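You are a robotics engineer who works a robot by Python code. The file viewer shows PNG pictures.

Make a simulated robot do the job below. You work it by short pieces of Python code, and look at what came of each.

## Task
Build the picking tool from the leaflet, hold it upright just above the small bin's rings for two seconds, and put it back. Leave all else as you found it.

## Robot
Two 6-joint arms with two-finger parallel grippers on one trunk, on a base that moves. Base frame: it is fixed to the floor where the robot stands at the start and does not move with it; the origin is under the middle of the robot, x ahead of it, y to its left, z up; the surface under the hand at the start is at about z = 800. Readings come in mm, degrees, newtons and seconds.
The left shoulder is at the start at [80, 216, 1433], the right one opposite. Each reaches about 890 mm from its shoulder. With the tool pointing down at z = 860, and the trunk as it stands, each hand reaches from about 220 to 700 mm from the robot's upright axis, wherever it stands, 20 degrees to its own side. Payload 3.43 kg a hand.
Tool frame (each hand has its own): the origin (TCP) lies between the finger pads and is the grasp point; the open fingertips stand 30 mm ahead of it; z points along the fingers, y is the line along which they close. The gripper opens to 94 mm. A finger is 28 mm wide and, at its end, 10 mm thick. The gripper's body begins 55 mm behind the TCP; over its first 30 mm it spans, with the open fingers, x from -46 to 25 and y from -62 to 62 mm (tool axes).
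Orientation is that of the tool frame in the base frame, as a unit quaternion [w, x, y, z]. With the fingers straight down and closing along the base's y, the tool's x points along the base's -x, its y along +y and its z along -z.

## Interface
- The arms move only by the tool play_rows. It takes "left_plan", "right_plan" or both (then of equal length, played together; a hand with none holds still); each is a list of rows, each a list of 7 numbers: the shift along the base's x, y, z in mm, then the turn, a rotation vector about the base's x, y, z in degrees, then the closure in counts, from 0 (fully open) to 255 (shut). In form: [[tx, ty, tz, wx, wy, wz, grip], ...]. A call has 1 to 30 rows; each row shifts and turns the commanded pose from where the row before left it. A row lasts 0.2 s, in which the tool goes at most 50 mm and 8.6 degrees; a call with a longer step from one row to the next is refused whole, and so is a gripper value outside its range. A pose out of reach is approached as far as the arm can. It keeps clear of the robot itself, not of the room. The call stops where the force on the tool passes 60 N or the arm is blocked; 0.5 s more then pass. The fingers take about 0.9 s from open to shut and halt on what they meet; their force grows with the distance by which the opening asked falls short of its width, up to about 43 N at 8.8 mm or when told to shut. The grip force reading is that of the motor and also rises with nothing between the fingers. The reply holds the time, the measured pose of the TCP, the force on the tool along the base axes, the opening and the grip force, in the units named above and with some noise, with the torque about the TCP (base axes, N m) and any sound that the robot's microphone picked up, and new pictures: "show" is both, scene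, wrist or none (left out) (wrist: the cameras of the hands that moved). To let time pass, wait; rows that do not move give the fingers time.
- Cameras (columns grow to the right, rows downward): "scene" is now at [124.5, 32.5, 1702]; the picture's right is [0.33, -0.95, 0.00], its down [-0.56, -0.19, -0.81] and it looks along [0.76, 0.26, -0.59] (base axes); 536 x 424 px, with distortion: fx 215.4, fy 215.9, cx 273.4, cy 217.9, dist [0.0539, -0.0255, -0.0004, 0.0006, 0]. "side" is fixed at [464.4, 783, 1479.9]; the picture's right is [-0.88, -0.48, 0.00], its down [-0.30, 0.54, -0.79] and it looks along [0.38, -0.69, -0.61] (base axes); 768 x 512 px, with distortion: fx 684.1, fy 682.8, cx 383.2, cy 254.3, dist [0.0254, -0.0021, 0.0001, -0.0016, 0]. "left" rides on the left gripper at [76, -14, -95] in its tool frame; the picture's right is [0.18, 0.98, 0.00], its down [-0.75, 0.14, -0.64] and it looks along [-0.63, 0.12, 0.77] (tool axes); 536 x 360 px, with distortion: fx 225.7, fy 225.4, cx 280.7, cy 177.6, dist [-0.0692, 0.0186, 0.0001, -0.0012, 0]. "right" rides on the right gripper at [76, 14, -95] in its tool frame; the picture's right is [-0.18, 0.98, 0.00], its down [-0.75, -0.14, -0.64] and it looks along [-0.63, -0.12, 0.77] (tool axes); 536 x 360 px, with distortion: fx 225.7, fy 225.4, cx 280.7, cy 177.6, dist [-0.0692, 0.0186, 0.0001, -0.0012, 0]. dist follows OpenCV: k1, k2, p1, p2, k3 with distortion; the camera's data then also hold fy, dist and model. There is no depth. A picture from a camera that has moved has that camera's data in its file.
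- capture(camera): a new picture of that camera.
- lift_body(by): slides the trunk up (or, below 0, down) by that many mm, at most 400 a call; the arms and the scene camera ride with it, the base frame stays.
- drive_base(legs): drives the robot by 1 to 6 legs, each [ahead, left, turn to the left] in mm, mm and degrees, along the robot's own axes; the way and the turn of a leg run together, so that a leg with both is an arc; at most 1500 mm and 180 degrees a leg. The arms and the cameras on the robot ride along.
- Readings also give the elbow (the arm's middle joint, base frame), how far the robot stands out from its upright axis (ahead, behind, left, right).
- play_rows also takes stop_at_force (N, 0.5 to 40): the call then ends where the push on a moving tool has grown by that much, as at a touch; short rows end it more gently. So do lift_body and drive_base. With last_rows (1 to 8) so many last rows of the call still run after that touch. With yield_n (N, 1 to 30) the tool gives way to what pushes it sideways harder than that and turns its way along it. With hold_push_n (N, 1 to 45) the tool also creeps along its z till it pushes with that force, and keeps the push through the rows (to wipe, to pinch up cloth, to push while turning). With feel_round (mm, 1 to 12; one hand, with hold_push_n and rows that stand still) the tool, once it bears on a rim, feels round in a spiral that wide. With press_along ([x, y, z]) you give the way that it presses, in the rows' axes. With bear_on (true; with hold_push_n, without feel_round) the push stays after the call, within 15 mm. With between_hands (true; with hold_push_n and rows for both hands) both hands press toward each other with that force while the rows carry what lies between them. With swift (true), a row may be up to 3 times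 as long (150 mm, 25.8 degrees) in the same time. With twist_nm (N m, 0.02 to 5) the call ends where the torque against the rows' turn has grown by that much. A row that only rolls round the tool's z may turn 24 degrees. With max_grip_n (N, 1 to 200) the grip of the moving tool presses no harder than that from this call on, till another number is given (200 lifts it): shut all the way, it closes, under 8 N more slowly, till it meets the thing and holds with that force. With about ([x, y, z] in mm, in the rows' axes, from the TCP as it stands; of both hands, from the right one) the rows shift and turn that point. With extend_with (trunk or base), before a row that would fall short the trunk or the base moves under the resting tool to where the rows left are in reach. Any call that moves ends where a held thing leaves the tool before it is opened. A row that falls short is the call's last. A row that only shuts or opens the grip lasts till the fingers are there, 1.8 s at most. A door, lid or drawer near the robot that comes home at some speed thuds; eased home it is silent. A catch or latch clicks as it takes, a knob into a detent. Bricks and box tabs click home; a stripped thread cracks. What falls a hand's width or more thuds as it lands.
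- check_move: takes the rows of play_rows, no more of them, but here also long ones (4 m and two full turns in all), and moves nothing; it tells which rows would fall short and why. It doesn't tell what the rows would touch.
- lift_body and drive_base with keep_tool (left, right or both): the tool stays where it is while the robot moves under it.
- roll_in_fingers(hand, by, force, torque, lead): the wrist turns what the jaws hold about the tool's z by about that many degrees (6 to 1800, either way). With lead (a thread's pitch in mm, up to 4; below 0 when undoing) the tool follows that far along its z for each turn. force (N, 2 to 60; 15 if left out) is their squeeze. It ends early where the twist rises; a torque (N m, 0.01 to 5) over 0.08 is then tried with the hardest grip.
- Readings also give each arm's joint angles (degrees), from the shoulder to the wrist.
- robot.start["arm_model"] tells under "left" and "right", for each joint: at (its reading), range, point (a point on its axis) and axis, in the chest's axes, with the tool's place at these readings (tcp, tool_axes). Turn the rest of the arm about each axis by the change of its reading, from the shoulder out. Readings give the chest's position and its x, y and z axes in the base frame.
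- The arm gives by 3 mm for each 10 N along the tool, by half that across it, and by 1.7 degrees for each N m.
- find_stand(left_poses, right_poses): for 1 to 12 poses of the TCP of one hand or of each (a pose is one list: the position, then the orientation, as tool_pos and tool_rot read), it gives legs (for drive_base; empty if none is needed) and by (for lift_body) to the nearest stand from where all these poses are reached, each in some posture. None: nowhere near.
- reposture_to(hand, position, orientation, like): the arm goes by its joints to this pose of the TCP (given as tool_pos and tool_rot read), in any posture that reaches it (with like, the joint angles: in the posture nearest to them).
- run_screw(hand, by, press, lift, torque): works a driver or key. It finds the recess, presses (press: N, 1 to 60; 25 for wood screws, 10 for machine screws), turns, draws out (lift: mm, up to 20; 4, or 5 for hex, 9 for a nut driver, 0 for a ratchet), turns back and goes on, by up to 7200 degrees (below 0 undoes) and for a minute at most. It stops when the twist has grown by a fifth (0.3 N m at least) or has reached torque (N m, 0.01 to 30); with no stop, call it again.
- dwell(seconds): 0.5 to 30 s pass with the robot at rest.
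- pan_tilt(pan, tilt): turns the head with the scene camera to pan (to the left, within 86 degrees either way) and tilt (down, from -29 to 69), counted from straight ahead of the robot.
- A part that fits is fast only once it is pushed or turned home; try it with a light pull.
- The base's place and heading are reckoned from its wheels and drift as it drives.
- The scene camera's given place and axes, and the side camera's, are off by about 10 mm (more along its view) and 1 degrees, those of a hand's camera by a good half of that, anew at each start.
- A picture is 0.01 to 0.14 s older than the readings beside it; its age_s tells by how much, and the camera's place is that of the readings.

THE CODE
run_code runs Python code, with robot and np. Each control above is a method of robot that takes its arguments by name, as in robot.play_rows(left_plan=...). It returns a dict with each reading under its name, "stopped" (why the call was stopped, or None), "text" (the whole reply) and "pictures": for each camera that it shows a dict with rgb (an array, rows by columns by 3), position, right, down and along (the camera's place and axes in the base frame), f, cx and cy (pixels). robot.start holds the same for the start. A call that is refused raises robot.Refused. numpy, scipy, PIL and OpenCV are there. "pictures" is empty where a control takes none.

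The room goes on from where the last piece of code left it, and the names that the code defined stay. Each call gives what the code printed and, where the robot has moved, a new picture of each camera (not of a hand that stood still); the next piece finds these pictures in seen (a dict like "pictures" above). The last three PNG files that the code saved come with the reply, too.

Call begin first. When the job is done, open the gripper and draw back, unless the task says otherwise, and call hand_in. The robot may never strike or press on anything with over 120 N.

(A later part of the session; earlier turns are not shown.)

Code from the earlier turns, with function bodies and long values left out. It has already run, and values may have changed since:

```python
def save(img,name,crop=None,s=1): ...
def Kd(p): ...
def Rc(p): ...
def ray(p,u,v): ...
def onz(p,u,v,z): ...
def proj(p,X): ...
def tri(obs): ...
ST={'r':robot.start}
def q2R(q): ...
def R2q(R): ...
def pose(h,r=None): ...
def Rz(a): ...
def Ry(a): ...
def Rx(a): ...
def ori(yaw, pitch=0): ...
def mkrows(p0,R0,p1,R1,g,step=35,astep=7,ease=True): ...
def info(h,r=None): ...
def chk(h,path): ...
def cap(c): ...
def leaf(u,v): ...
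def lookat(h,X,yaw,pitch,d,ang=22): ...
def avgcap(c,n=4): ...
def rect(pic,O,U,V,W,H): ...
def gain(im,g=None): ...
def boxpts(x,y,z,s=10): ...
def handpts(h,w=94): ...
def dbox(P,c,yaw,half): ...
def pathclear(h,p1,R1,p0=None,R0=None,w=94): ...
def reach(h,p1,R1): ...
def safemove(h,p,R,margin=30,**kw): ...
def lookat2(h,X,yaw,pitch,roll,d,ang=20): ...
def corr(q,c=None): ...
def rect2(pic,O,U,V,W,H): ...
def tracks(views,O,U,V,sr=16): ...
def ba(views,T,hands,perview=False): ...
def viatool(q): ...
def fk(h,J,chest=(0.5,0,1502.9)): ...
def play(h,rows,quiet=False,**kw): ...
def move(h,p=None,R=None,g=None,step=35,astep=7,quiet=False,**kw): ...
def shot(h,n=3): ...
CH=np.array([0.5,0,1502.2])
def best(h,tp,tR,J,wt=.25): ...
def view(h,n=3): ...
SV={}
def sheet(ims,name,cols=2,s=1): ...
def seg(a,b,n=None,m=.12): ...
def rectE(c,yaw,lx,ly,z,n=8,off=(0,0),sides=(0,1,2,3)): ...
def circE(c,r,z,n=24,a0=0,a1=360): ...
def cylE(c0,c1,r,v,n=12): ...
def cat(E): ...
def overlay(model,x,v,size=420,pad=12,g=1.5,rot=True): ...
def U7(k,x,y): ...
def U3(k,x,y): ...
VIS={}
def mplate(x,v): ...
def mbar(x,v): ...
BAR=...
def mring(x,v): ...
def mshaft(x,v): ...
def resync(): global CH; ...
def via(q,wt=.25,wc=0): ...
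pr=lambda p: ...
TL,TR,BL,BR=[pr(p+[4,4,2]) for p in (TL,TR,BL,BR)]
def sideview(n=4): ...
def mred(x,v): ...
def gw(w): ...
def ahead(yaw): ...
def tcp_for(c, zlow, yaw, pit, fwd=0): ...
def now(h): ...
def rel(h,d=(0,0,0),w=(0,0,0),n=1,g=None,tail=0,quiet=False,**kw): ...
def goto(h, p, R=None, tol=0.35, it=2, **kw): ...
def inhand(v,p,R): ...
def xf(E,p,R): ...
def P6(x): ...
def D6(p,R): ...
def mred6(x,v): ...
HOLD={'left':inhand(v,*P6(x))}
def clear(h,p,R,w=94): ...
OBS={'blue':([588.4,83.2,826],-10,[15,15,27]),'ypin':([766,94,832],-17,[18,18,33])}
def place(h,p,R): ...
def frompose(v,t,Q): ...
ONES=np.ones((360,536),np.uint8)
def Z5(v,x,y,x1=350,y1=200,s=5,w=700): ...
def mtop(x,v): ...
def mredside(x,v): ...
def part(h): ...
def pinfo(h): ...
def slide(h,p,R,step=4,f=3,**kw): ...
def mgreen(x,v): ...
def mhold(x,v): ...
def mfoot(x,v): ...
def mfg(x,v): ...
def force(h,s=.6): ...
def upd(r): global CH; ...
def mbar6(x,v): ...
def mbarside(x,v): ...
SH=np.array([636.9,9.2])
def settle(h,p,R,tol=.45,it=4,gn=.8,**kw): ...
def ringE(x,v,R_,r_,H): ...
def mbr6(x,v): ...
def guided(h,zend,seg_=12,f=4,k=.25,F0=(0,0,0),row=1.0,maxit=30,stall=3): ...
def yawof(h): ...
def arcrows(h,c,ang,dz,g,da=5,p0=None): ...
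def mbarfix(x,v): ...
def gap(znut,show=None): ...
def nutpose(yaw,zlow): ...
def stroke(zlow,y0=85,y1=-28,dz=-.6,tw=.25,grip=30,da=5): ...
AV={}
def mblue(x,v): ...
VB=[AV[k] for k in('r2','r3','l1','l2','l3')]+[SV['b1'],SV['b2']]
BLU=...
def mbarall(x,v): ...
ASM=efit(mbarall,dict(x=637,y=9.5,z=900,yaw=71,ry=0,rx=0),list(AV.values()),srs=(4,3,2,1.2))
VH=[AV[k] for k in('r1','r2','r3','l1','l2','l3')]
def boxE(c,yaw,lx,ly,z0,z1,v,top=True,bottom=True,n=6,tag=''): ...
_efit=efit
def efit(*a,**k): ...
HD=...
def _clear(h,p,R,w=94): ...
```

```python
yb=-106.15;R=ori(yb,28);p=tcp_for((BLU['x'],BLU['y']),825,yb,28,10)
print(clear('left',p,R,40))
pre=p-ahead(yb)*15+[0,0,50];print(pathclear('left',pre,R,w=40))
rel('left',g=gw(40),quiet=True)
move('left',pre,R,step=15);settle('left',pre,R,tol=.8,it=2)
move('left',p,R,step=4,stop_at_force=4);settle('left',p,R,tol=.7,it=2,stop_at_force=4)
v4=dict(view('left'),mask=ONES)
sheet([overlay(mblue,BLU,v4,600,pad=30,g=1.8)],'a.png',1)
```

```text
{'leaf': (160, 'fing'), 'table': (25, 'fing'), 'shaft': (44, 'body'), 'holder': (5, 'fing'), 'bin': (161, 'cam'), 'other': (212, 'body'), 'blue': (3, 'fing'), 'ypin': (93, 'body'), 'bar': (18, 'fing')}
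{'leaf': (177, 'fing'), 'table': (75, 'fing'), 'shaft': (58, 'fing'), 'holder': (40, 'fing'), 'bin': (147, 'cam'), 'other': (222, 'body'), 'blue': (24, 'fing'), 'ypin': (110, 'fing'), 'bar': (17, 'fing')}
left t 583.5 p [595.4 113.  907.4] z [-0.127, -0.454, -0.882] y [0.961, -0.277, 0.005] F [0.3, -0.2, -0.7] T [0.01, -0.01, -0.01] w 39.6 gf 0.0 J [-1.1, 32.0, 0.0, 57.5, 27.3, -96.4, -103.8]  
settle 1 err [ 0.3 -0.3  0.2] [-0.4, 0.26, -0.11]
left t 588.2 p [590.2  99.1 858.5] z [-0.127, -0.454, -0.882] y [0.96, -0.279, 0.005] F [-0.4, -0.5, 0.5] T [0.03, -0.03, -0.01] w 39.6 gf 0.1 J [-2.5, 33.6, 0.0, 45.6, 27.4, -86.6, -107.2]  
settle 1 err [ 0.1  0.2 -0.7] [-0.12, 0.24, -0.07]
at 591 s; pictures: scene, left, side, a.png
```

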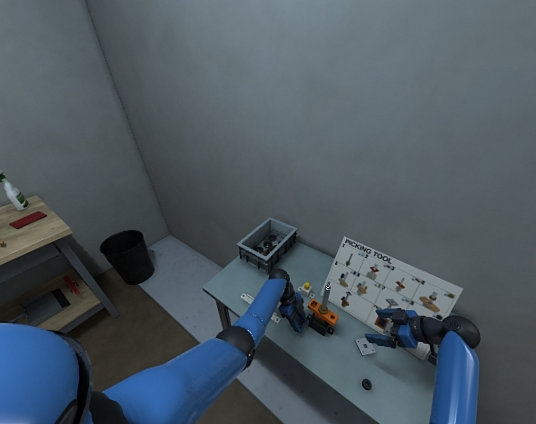

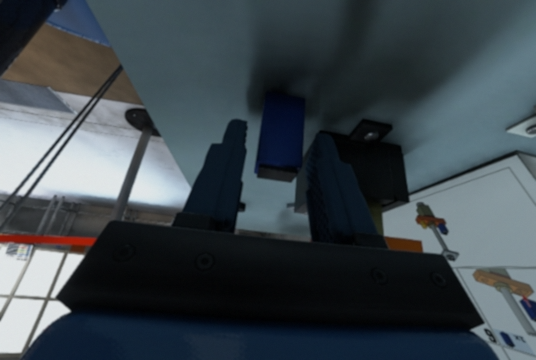

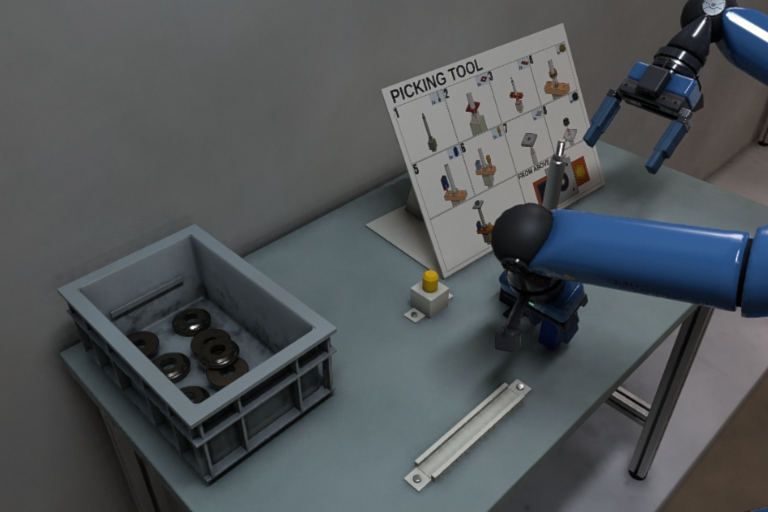

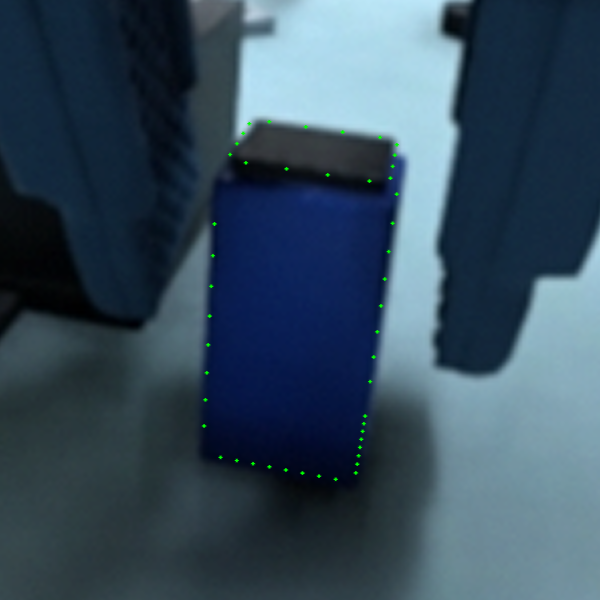

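```python
rel('left',g=gw(31),quiet=True)
rel('left',g=255,max_grip_n=200);print(force('left'))
v5=dict(view('left'),mask=ONES)
t,Q=inhand(v5,[BLU['x'],BLU['y'],800.3],Rz(BLU['yaw']));print(t);t[1]=0;HOLD['left']=(t,Q)
OBS.pop('blue')
rel('left',np.r_[(-ahead(yb)*6)[:2],110],n=10,tail=1);pinfo('left')
POCK=np.array([ASM['x'],ASM['y']])+40.9*ahead(ASM['yaw'])[:2];YP=ASM['yaw']-90
p,R=place('left',[*POCK,912],Rz(YP));print(pathclear('left',p,R,w=26))
move('left',p,R,step=10);settle('left',p,R,tol=.7,it=2)
p,R=lookat2('right',[*POCK,905],-10,50,0,235,22);print(p,clear('right',p,R))
safemove('right',[500,-60,990],ori(10,50),quiet=True,margin=20)
safemove('right',p,R,margin=18)
vl=dict(view('left'),mask=ONES);vr=view('right')
sheet([gain(v['rgb'][20:200,190:370][::-1,::-1],1.8) for v in(vl,vr)],'a.png',2,4)
```

```text
left t 592.0 p [591.3  92.9 856.8] z [-0.137, -0.454, -0.88] y [0.96, -0.281, -0.004] F [-0.4, 0.3, -0.7] T [0.01, 0.02, -0.02] w 24.9 gf 42.5 J [-3.2, 34.4, 0.0, 44.1, 27.4, -86.1, -106.8]  
[-0.1 -0.2  0.1]
[17.3 -0.3 55.9]
left t 595.5 p [592.1  99.  968.5] z [-0.137, -0.454, -0.88] y [0.96, -0.281, -0.004] F [-0.1, 0.0, -0.8] T [0.0, 0.02, -0.01] w 24.9 gf 42.6 J [-2.5, 31.7, 0.0, 69.0, 28.5, -106.0, -96.9]  
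   part [589.6  88.4 911.2] [-16.03, 0.05, -0.05]
{'leaf': (147, 'fing'), 'table': (135, 'fing'), 'shaft': (18, 'fing'), 'holder': (84, 'fing'), 'bin': (160, 'cam'), 'other': (188, 'fing'), 'ypin': (103, 'fing'), 'bar': (36, 'fing')}
left t 597.8 p [657.2  61.9 968.7] z [-0.176, -0.436, -0.883] y [0.929, -0.37, -0.002] F [-0.2, 0.2, 0.5] T [0.02, 0.04, -0.02] w 24.9 gf 43.2 J [-6.0, 50.5, 0.0, 34.5, 26.9, -93.0, -106.2]  
settle 1 err [-0.1  0.5 -0.5] [-0.27, -0.24, 0.22]
[552.8  67.3 974.6] {'leaf': (233, 'fing'), 'table': (145, 'fing'), 'shaft': (51, 'fing'), 'holder': (100, 'fing'), 'bin': (266, 'fing'), 'other': (46, 'fing'), 'ypin': (184, 'fing'), 'bar': (71, 'fing')}
right t 603.4 p [553.   67.  976.5] z [0.754, -0.136, -0.643] y [0.174, 0.985, -0.005] F [-0.9, 0.8, 0.2] T [0.01, 0.01, -0.01] w 93.7 gf 0.0 J [-44.4, 14.6, 0.0, 88.1, -40.7, -72.9, 55.9]
at 604 s; pictures: scene, right, left, side, a.png
```

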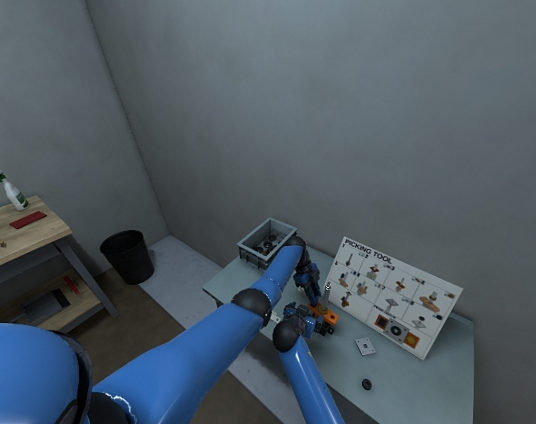

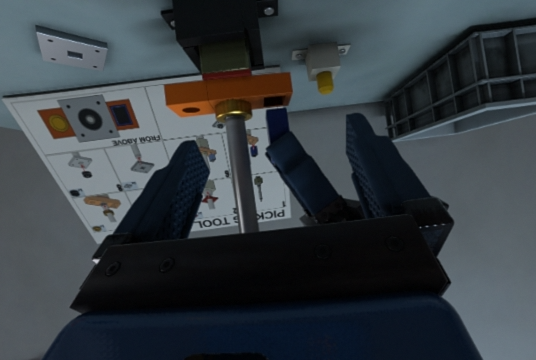

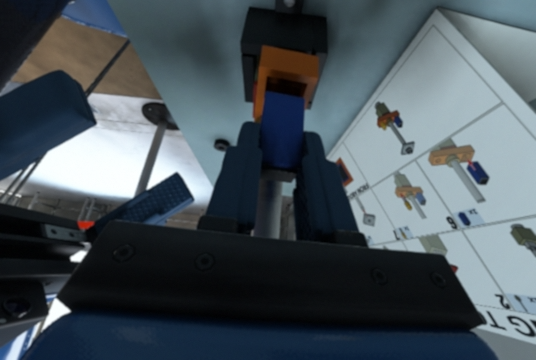

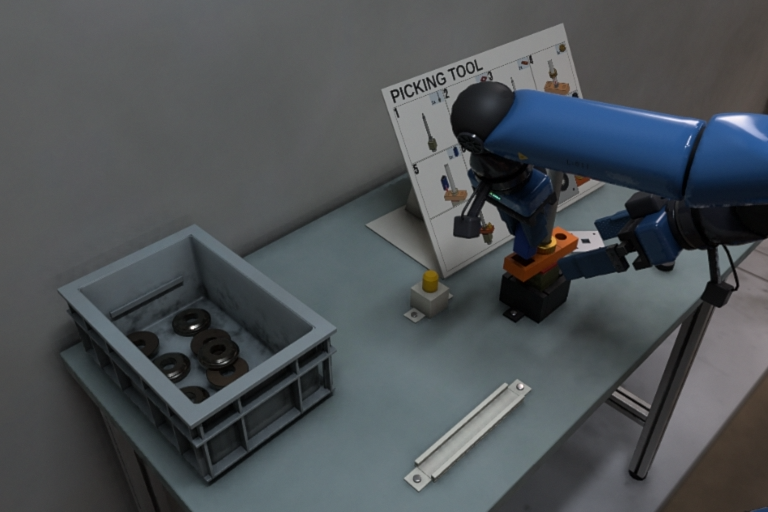

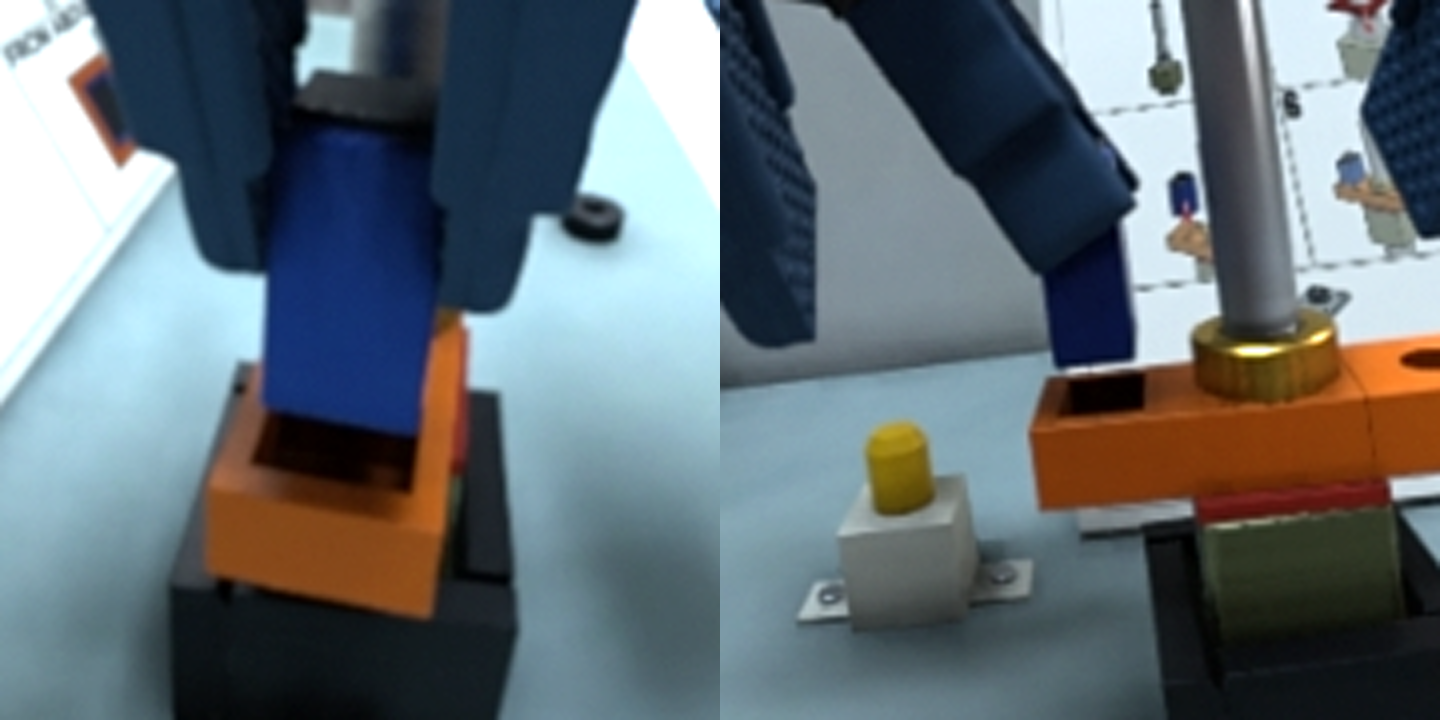

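```python
rel('left',(0,0,-7),n=5,tail=1,stop_at_force=3)
vl=dict(view('left'),mask=ONES);vr=view('right')
def mblk6(x,v):
    p,Q=P6(x);c=(p[0],p[1]);return boxE(c,x['yaw'],x.get('lx',24.8),x.get('ly',18.8),p[2],p[2]+22,v,top=False,n=8)
def mpock(x,v):
    p,Q=P6(x)
    if v['hand']=='left': E=rectE((0,0),0,115.5,37.8,0,8,sides=(0,))+rectE((0,0),0,115.5,37.8,-20,8,sides=(0,))+[seg((57.75,s*18.9,0),(57.75,s*18.9,-20),6) for s in(1,-1)]+rectE((0,0),0,20.7,26.7,0,8,off=(40.9,0),sides=(0,))+[seg((35,s*18.9,0),(57,s*18.9,0),6) for s in(1,-1)]
    else: return mbarfix(x,v)
    return xf(E,p,Q)
b0=frompose(vl,*HOLD['left']);print(b0)
b=efit(mblk6,dict(b0,lx=24.8,ly=18.8),[vl,vr],free=['x','y','z','lx','ly'],srs=(2,1.5,1))
a=efit(mpock,ASM,[vl,vr],free=['x','y','z','yaw'],srs=(2,1.5,1))
pk=np.array([a['x'],a['y']])+40.9*ahead(a['yaw'])[:2];print('pocket',pk,'offset',pk-[b['x'],b['y']])
sheet([overlay(mblk6,b,vl,g=2),overlay(mblk6,b,vr,g=2),overlay(mpock,a,vl),overlay(mpock,a,vr)],'a.png',4)
```

```text
left t 605.8 p [656.8  57.5 963.7] z [-0.176, -0.442, -0.879] y [0.928, -0.372, 0.001] F [-0.1, 0.5, 0.4] T [0.0, 0.0, -0.02] w 24.9 gf 42.9 J [-6.3, 51.0, 0.0, 32.6, 27.3, -91.4, -106.8]  
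{'x': np.float64(652.8612061862626), 'y': np.float64(46.9951669327293), 'z': np.float64(905.637391384518), 'yaw': np.float64(-21.632865264753764), 'ry': np.float64(-0.3140519139851533), 'rx': np.float64(-0.18691280944589575)}
{'x': 652.14, 'y': 47.17, 'z': 905.5, 'yaw': np.float64(-21.63), 'ry': np.float64(-0.31), 'rx': np.float64(-0.19), 'lx': 25.03, 'ly': 18.46} mad 0.13 n 65
{'x': 637.57, 'y': 9.66, 'z': 899.5, 'yaw': 69.73, 'ry': 0.24, 'rx': 0.34} mad 0.31 n 128
pocket [651.7  48. ] offset [-0.4  0.9]
at 607 s; pictures: scene, left, side, a.png
```

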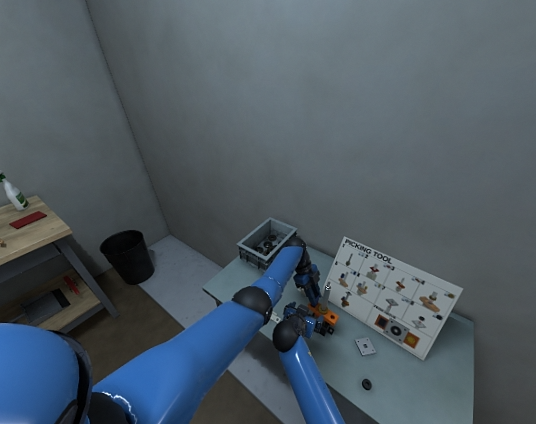

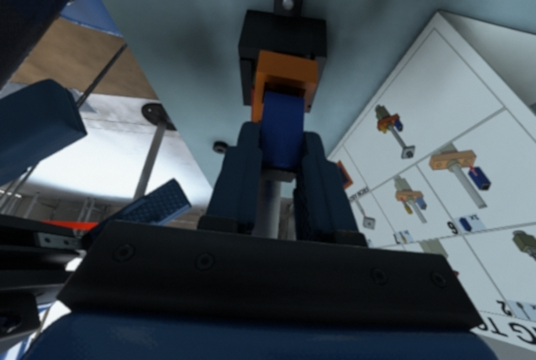

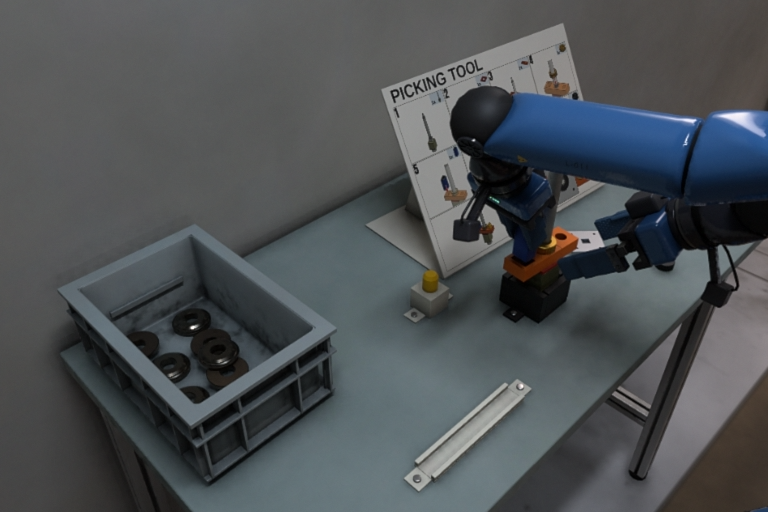

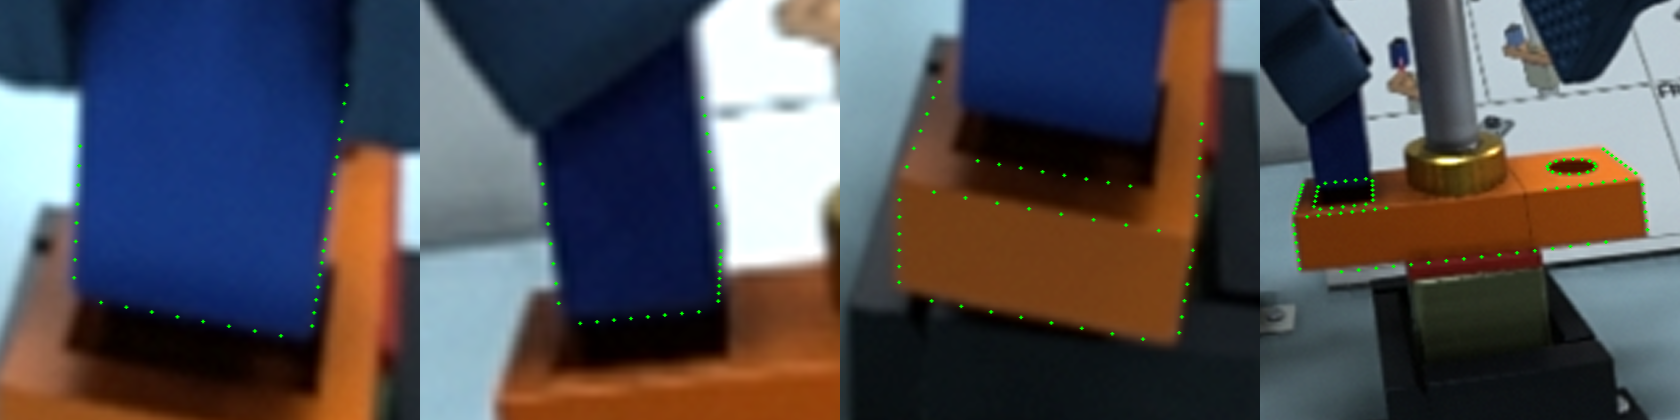

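```python
F0=force('left');print(F0)
rel('left',(-0.3,0.5,-2),w=(0,0,.3),n=3,tail=1,stop_at_force=3);pinfo('left')
print(guided('left',878,seg_=6,row=.6,F0=F0,f=4,stall=3))
vl=dict(view('left'),mask=ONES);vr=view('right')
sheet([gain(v['rgb'][20:200,190:370][::-1,::-1],1.8) for v in(vl,vr)],'a.png',2,4)
```

```text
[ 0.1 -0.3 -0.5]
left t 608.5 p [657.1  58.3 961.2] z [-0.176, -0.442, -0.879] y [0.928, -0.372, 0.001] F [-0.1, -0.3, -0.3] T [0.05, 0.03, 0.0] w 24.9 gf 42.8 J [-6.3, 50.7, 0.0, 32.7, 27.3, -91.3, -106.9]  
   part [652.2  47.1 903.7] [-21.7, -0.29, -0.21]
[652.2  47.8 897.6] F [-0.2  0.6  0.1] T [0.02, 0.02, -0.01]  []
(cmd resync)
[651.9  47.4 894.7] F [-1.  1. -1.] T [0.05, 0.0, 0.01] stop []
(cmd resync)
[651.7  48.  893.5] F [-0.6  0.3  1.1] T [0.0, 0.03, -0.04] stop []
[652.5  47.9 890.5] F [0.7 0.3 3.7] T [-0.02, -0.01, 0.03]  []
(cmd resync)
[651.   48.3 888.9] F [ 0.8 -0.3  1.6] T [-0.03, -0.05, 0.03] stop []
(cmd resync)
[652.8  48.1 889.3] F [-1.3  0.2  2. ] T [0.01, 0.01, -0.02] stop []
(cmd resync)
[652.2  48.  889.5] F [-0.8  1.   1.6] T [0.04, 0.01, -0.04] stop []
(cmd resync)
[651.9  48.1 889.1] F [-0.   0.6  2. ] T [0.04, -0.03, 0.02] stop []
stall
at 630 s; pictures: scene, left, side, a.png
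```

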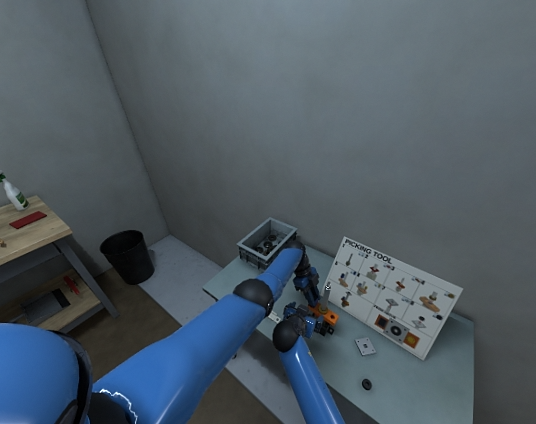

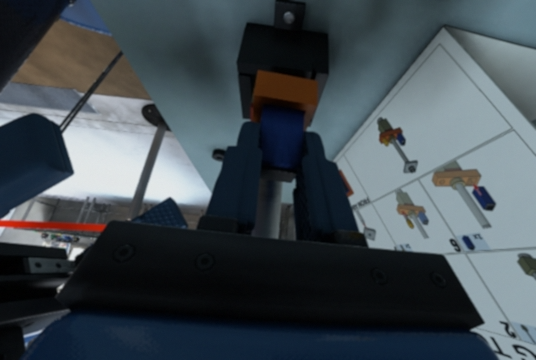

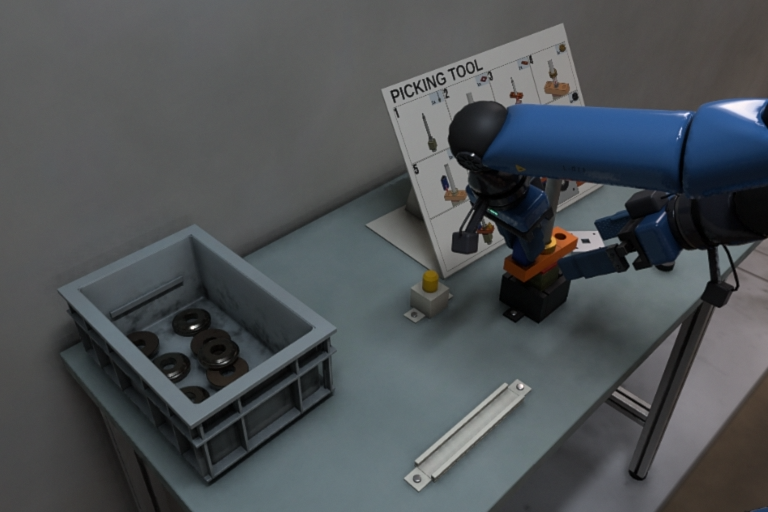

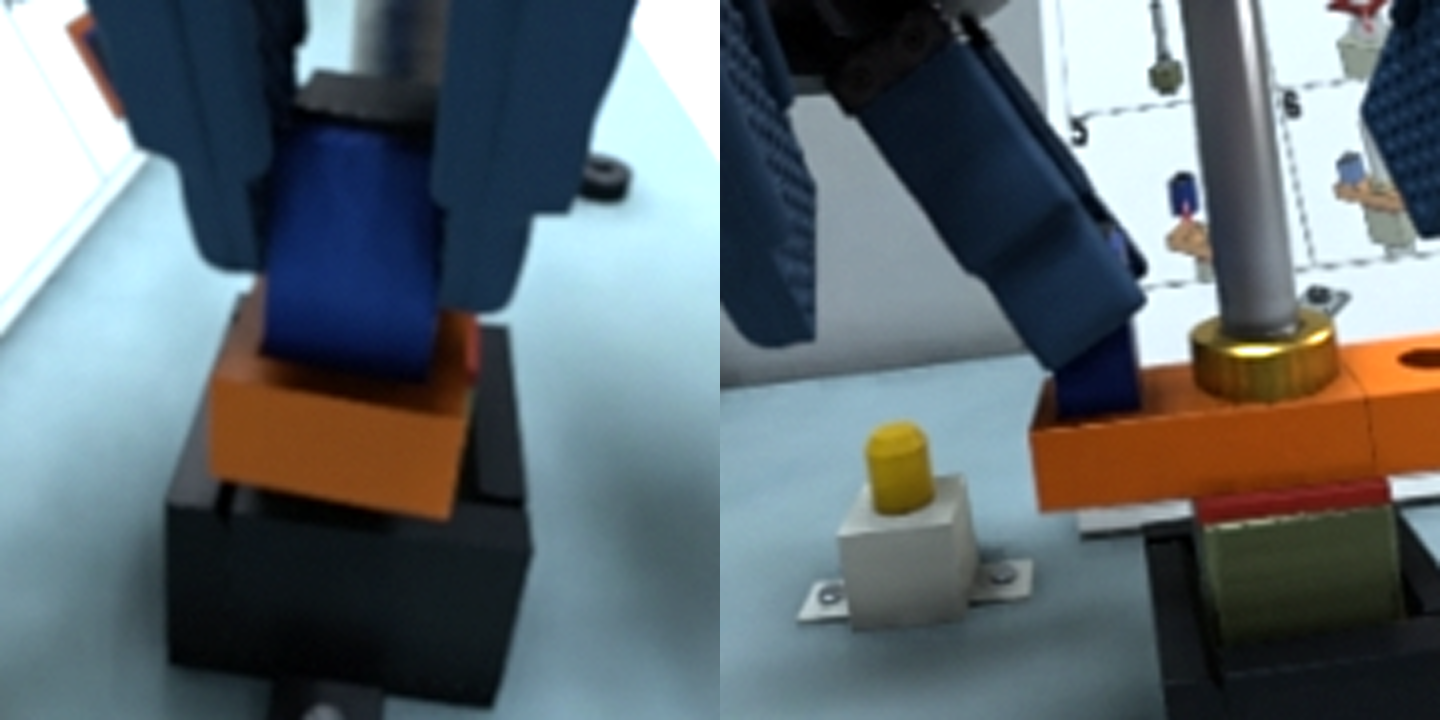

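```python
def mfloor(x,v): return rectE((BAR['x'],BAR['y']),BAR['yaw'],20.7,26.7,820-x['d'],8,off=(40.9,0),sides=(0,))
sheet([overlay(mfloor,dict(d=d),SV[k],300,pad=8,g=2) for k in('bar1','pl1') for d in(10,12,14,16,18)],'a.png',5)
def snd(r): return [l for l in r['text'].split('\n') if any(a in l.lower() for a in('sound','click','thud','heard','crack'))]
for i in range(8):
    r=rel('left',(0,0,-.8),n=2,tail=2,quiet=True);F=force('left',.5)-F0
    print(part('left')[0],F,ST['r']['left_ft_torque'],snd(r),snd(ST['r']))
    if F[2]>22 or snd(r): break
    if np.hypot(*F[:2])>1.5: rel('left',np.r_[np.clip(.15*F[:2],-.6,.6),0],quiet=True)
```

```text
[651.9  48.1 889.1] [1.5 0.5 2. ] [-0.01, -0.01, 0.03] [] []
[651.8  48.1 888.8] [0.5 0.9 3.7] [0.03, -0.03, 0.02] [] []
[652.8  48.  889. ] [-0.3  0.2  6.1] [-0.09, 0.04, 0.05] [] []
[652.6  48.4 888.5] [-0.1  1.4  7.9] [-0.02, 0.06, 0.03] [] []
[652.6  48.4 888.5] [0.2 0.6 7.8] [-0.09, 0.03, -0.01] [] []
[652.3  48.1 888.2] [-0.1  1.6  9.3] [-0.06, 0.07, 0.0] [] []
[652.9  49.  886.5] [-1.2  0.9  9. ] [-0.06, 0.08, 0.01] [] []
[652.5  49.5 885.5] [-0.4  1.3  8.8] [-0.04, 0.06, 0.02] [] []
at 643 s; pictures: scene, left, side, a.png
```

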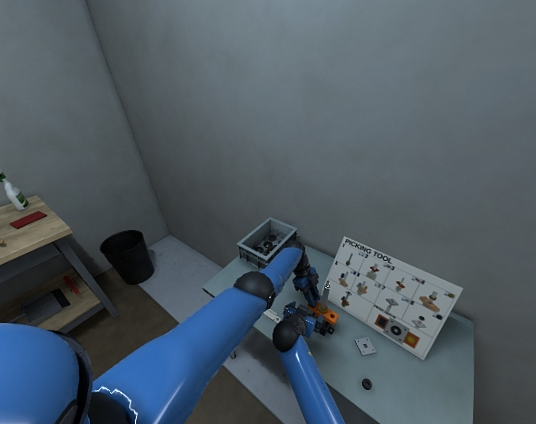

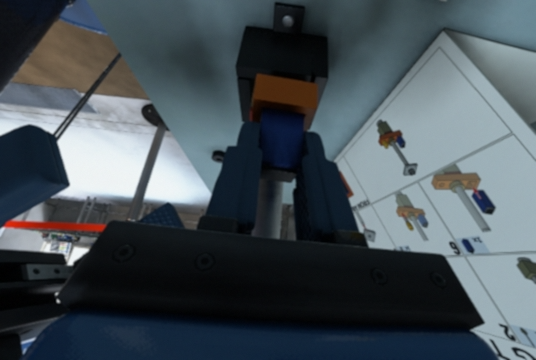

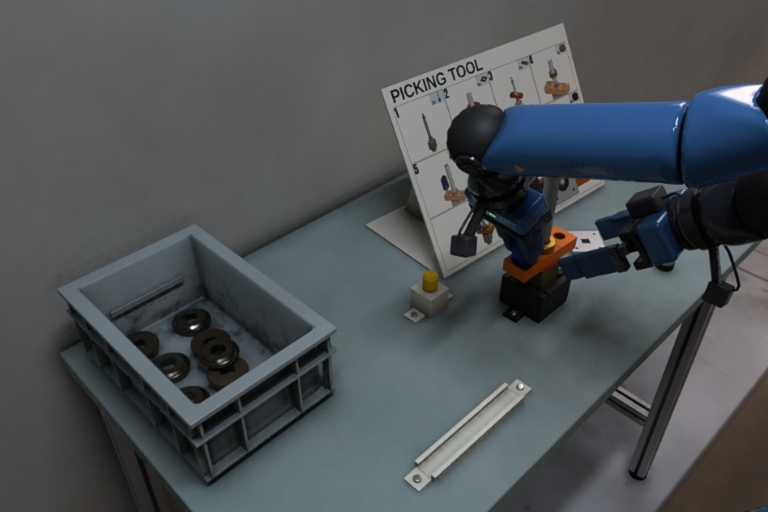

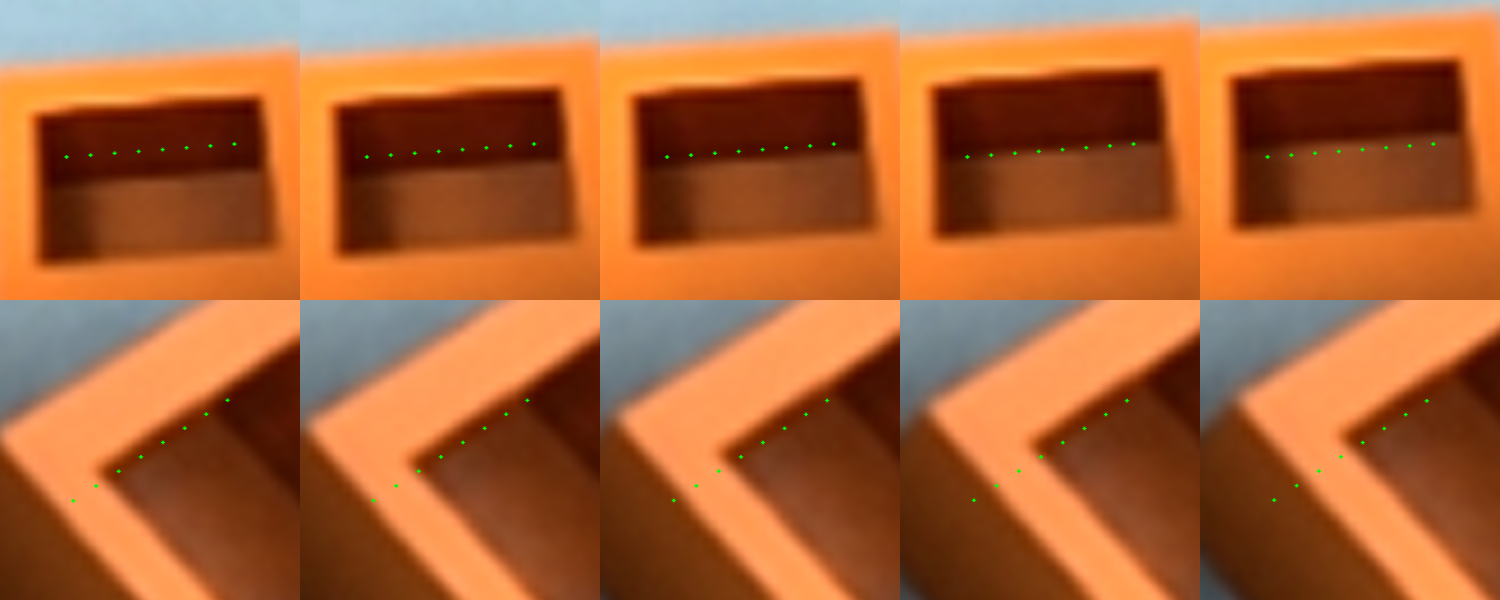

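```python
for i in range(12):
    r=rel('left',(0,0,-.8),n=2,tail=2,quiet=True);F=force('left',.5)-F0
    print(part('left')[0],F,ST['r']['left_ft_torque'],snd(r),snd(ST['r']))
    if F[2]>22 or snd(r): break
    if np.hypot(*F[:2])>2: rel('left',np.r_[np.clip(.15*F[:2],-.6,.6),0],quiet=True)
vl=dict(view('left'),mask=ONES);vr=view('right')
sheet([gain(v['rgb'][20:200,190:370][::-1,::-1],1.8) for v in(vl,vr)],'a.png',2,4)
```

```text
[653.   49.5 885.4] [0.  1.4 8.8] [-0.04, 0.04, 0.01] [] []
[652.6  49.3 884.8] [0.1 0.9 9.2] [-0.04, 0.04, -0.02] [] []
[652.8  48.4 884. ] [-1.   2.   8.9] [-0.03, 0.07, -0.01] ['heard: snap'] []
at 648 s; pictures: scene, side, a.png
```

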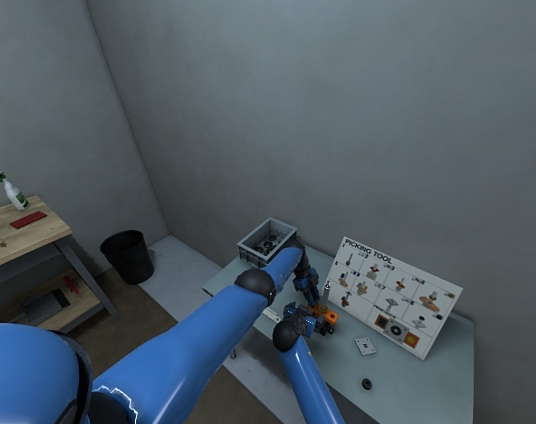

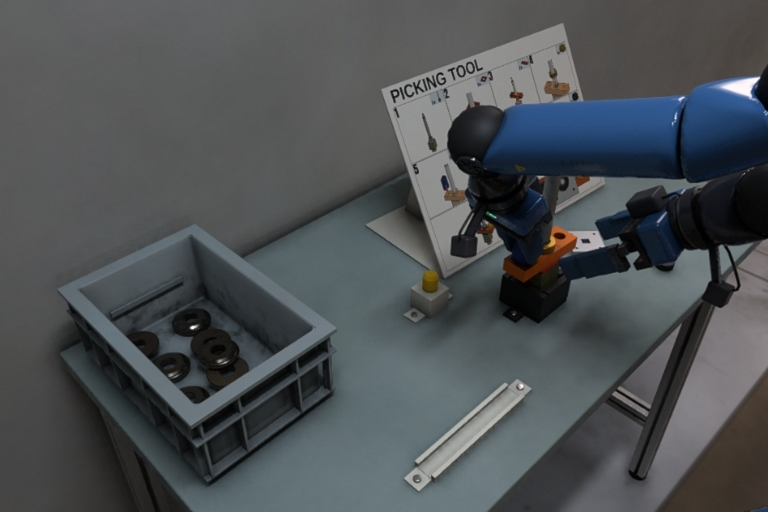

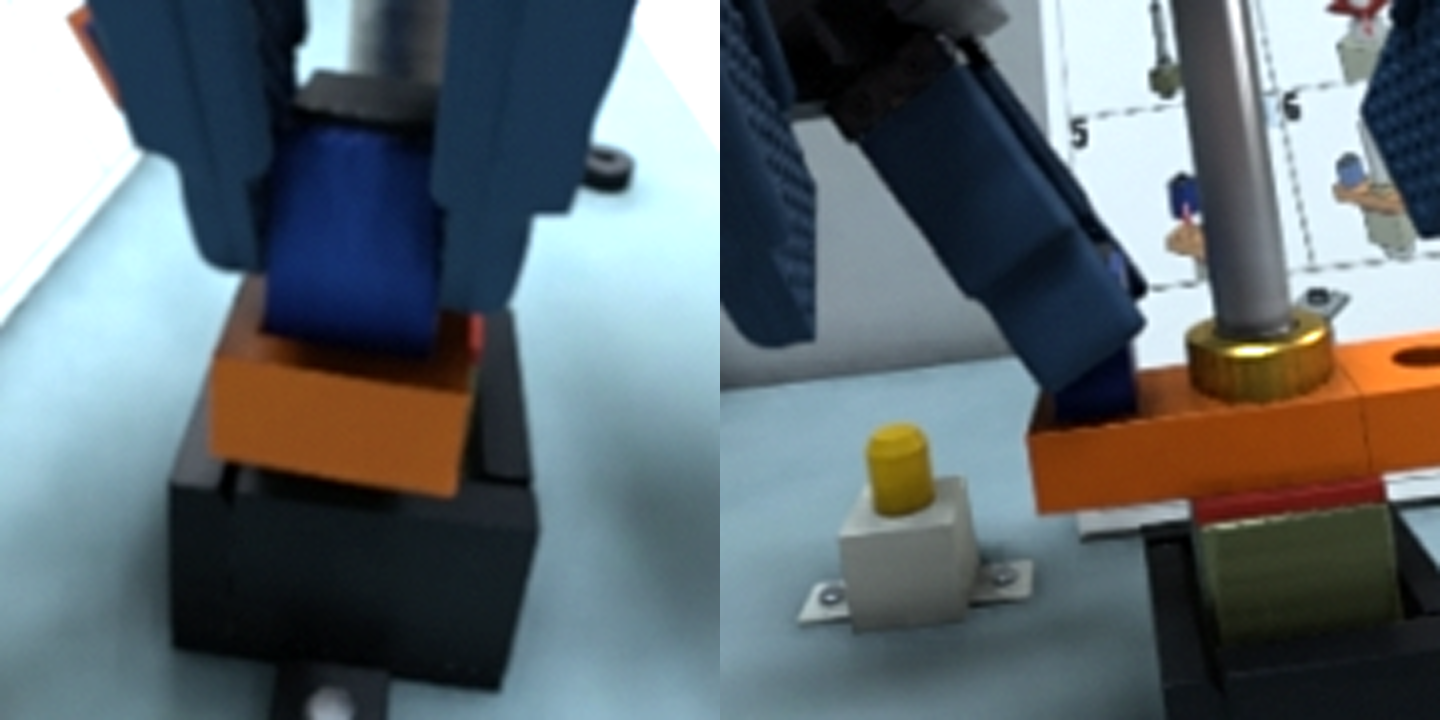

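```python
for d in(-.8,-.8,2,1.5,1.2,1,1):
    r=rel('left',(0,0,d),n=2,tail=2,quiet=True);F=force('left',.5)-F0
    print(d,part('left')[0],F,snd(r),snd(ST['r']))
    if F[2]<-2.2: break
rel('left',(0,0,-1),n=2,tail=2,quiet=True);print(force('left'))
rel('left',g=gw(42),quiet=True)
rel('left',np.r_[(-ahead(-111.8)*35)[:2],40],n=6,tail=1)
```

```text
-0.8 [652.9  48.3 884.4] [-0.5  1.6  9.6] [] []
-0.8 [653.   48.7 884. ] [-0.1  2.  11.5] [] []
2 [652.7  49.1 884. ] [0.2 0.9 7.9] [] []
1.5 [652.5  49.  884. ] [-0.1  1.   4.5] [] []
1.2 [651.6  48.6 883.8] [ 0.1 -0.7  2.5] [] []
1 [651.6  49.1 884.4] [ 0.1 -1.3 -1.2] [] []
1 [651.9  48.6 884.3] [-0.8 -0.6 -0.8] [] []
[-0.2 -0.5 -1.6]
left t 662.8 p [669.6  92.  981.2] z [-0.181, -0.441, -0.879] y [0.929, -0.371, -0.005] F [0.5, 0.1, -0.6] T [0.01, 0.01, 0.06] w 41.8 gf 0.0 J [-3.0, 53.8, 0.0, 30.4, 26.8, -93.9, -109.2]
at 663 s; pictures: scene, left, side
```

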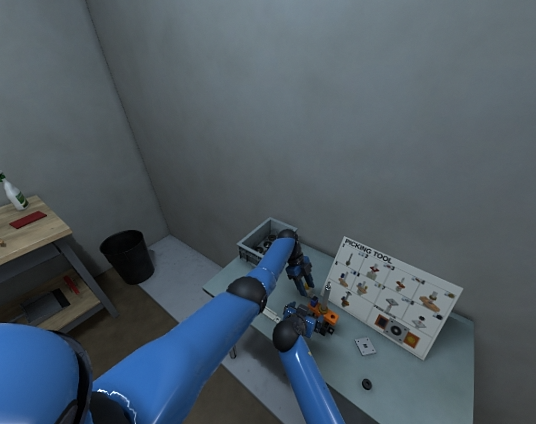

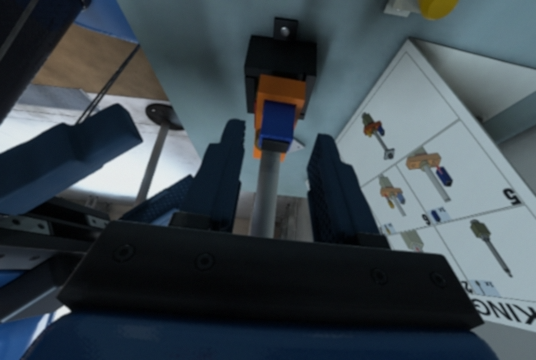

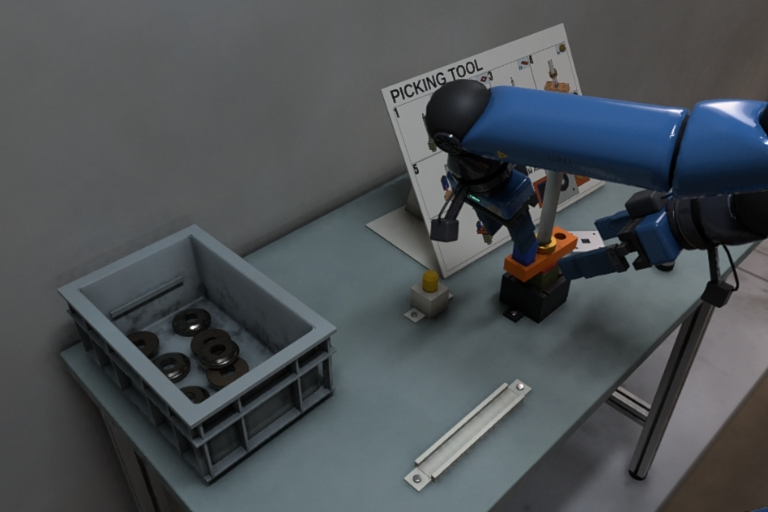

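```python
OBS['blue']=([652,48,918],68.5,[11,14,19])
move('right',[500,-60,990],ori(10,50),quiet=True)
safemove('right',[480,-380,1000],ori(0,40),quiet=True)
safemove('left',[660,210,1000],ori(-60,35),quiet=True,margin=10)
r=upd(robot.lift_body(by=-70,keep_tool='both'));resync();upd(r);print(r['trunk travel left (down, up)'],r['chest position'],CH)
def mpin(x,v):
    c=(x['x'],x['y']);cl=v['position'][:2]-c;a=VIS.setdefault(('p',id(v)),np.degrees(np.arctan2(cl[1],cl[0])))
    return cylE([*c,x['z0']+3],[*c,x['z0']+17],x['R'],v,8)+circE(c,x['R'],x['z0'],12,a-60,a+70)+circE(c,x['rt'],x['z1'],10,a+120,a+250)
VP=[SV['yp1'],SV['yp2'],AV['l2'],AV['l3'],AV['r3'],SV['b1'],SV['b2']]
PIN=efit(mpin,dict(x=766,y=93.7,R=11,z0=838,z1=864,rt=8),VP,srs=(3,2,1.2))
sheet([overlay(mpin,PIN,v,260) for v in VP],'a.png',7)
for pit in(30,36):
    R=ori(-35,pit);p=tcp_for((PIN['x'],PIN['y']),PIN['z0']+2.5,-35,pit,3)
    R2=ori(45,pit);p2=tcp_for((621.8,-28.4),902.5,45,pit,3)
    print(pit,p,clear('left',p,R,36));print(clear('left',p2,R2,32))
    chk('left',[(p+[0,0,60],R),(p,R),(p+[0,0,115],R),([600,150,1000],ori(-20,pit)),([520,20,1000],ori(20,pit)),(p2+[0,0,50],R2),(p2,R2)])
```

```text
[-678.0, 162.0] [-0.8, 0.0, 1347.4] [   0.5    0.  1345.8]
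{'x': 767.64, 'y': 95.34, 'R': 10.82, 'z0': 836.06, 'z1': 865.21, 'rt': 3.32} mad 0.2 n 252
30 [762.8  98.7 871.5] {'leaf': (46, 'fing'), 'table': (39, 'fing'), 'shaft': (74, 'body'), 'holder': (68, 'body'), 'bin': (118, 'body'), 'other': (428, 'body'), 'ypin': (-5, 'fing'), 'bar': (23, 'body'), 'blue': (29, 'body')}
{'leaf': (131, 'fing'), 'table': (102, 'fing'), 'shaft': (6, 'fing'), 'holder': (50, 'fing'), 'bin': (334, 'fing'), 'other': (148, 'body'), 'ypin': (152, 'fing'), 'bar': (2, 'fing'), 'blue': (41, 'fing')}
every row is in reach
36 [760.  100.7 871.1] {'leaf': (48, 'fing'), 'table': (39, 'fing'), 'shaft': (74, 'body'), 'holder': (65, 'body'), 'bin': (114, 'body'), 'other': (430, 'body'), 'ypin': (-5, 'fing'), 'bar': (23, 'body'), 'blue': (29, 'body')}
{'leaf': (133, 'fing'), 'table': (102, 'fing'), 'shaft': (8, 'fing'), 'holder': (50, 'fing'), 'bin': (336, 'fing'), 'other': (122, 'body'), 'ypin': (154, 'fing'), 'bar': (2, 'fing'), 'blue': (43, 'fing')}
every row is in reach
at 672 s; pictures: scene, right, left, side, a.png
```

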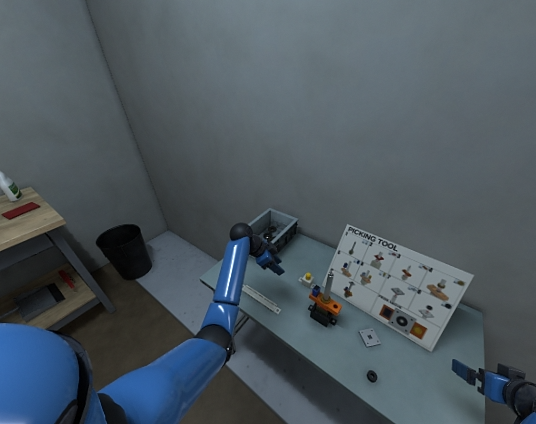

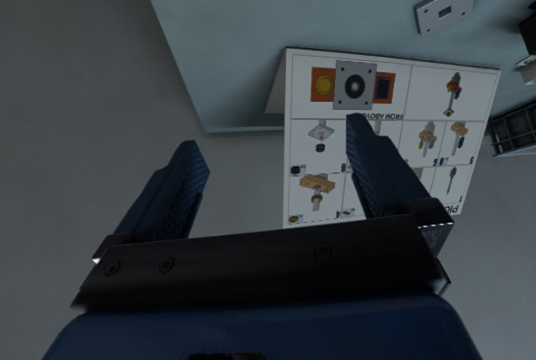

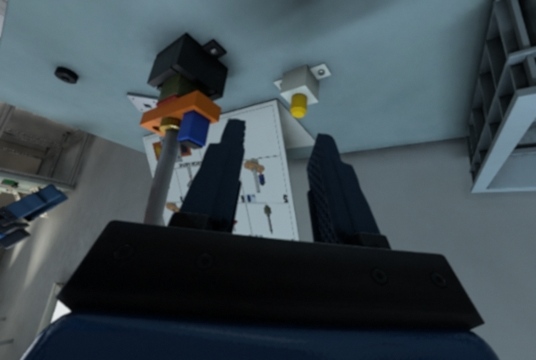

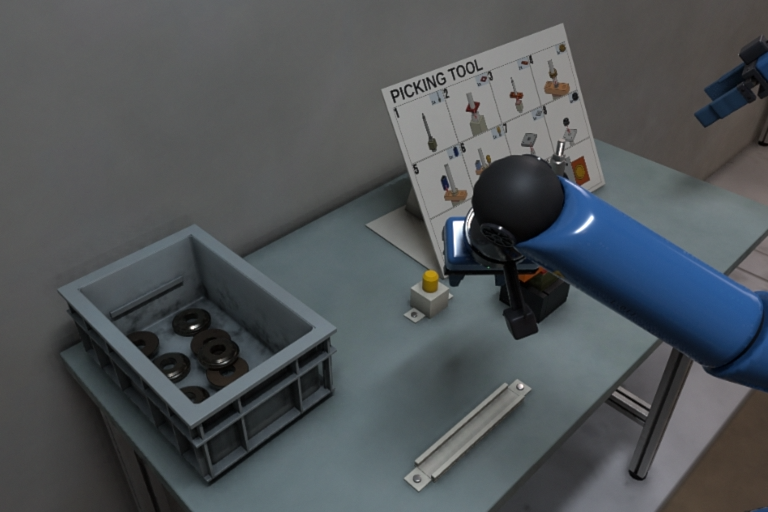

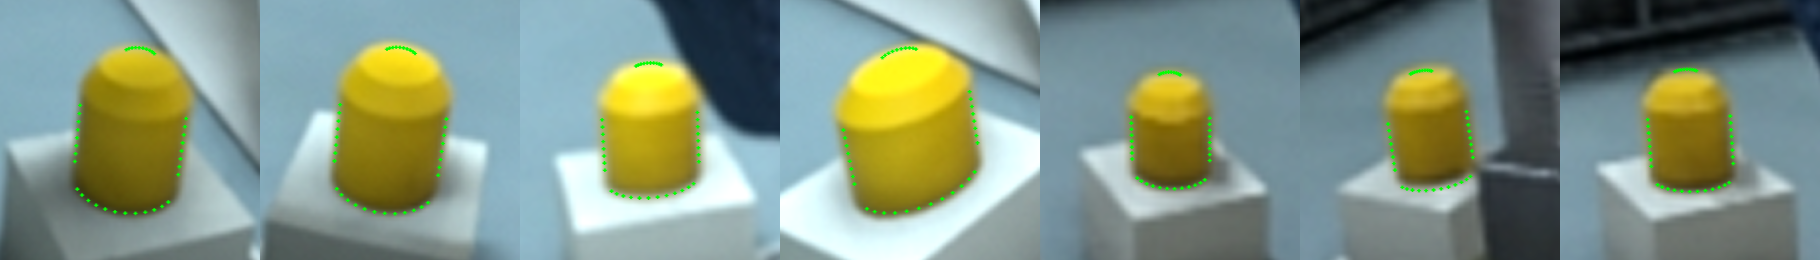

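```python
OBS.pop('ypin');OBS['ystand']=([767,95,818],-17,[18,18,18])
yb=-38;R=ori(yb,30);p=tcp_for((PIN['x'],PIN['y']),PIN['z0']+4,yb,30,4)
pre=p-ahead(yb)*10+[0,0,40];print(pathclear('left',pre,R,w=42),reach('left',p,R))
move('left',pre,R,step=15);settle('left',pre,R,tol=.8,it=2)
vp=dict(view('left'),mask=ONES)
P2=efit(mpin,PIN,VP+[vp],srs=(2,1.2))
move('left',p,R,step=4,stop_at_force=4);settle('left',p,R,tol=.7,it=2,stop_at_force=4)
v4=dict(view('left'),mask=ONES)
sheet([overlay(mpin,PIN,vp,500,pad=30,g=1.8),overlay(mpin,PIN,v4,500,pad=30,g=1.8)],'a.png',2)
```

```text
{'leaf': (73, 'fing'), 'table': (80, 'fing'), 'shaft': (76, 'body'), 'holder': (77, 'fing'), 'bin': (114, 'body'), 'other': (428, 'body'), 'bar': (54, 'fing'), 'blue': (36, 'body'), 'ystand': (44, 'fing')} (True, 'every row is in reach')
left t 674.7 p [756.1 105.6 913.9] z [0.389, -0.306, -0.869] y [0.616, 0.787, -0.001] F [0.9, 0.9, -0.3] T [0.02, 0.0, 0.0] w 41.8 gf 0.0 J [-4.5, 43.8, 0.0, 49.5, 17.1, -68.6, -36.3]  
settle 1 err [-0.6 -0.3 -0.8] [-0.17, -0.47, 0.07]
{'x': 767.57, 'y': 95.3, 'R': 10.81, 'z0': 836.11, 'z1': 865.41, 'rt': 2.79} mad 0.21 n 269
left t 679.7 p [762.   99.  874.6] z [0.395, -0.307, -0.866] y [0.613, 0.79, -0.0] F [-0.1, 0.3, -0.6] T [0.03, 0.02, 0.03] w 41.8 gf 0.1 J [-5.0, 48.6, 0.0, 32.7, 18.9, -56.9, -39.8]  
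settle 1 err [-0.4  0.7 -0.4] [-0.01, 0.02, 0.1]
at 682 s; pictures: scene, left, side, a.png
```

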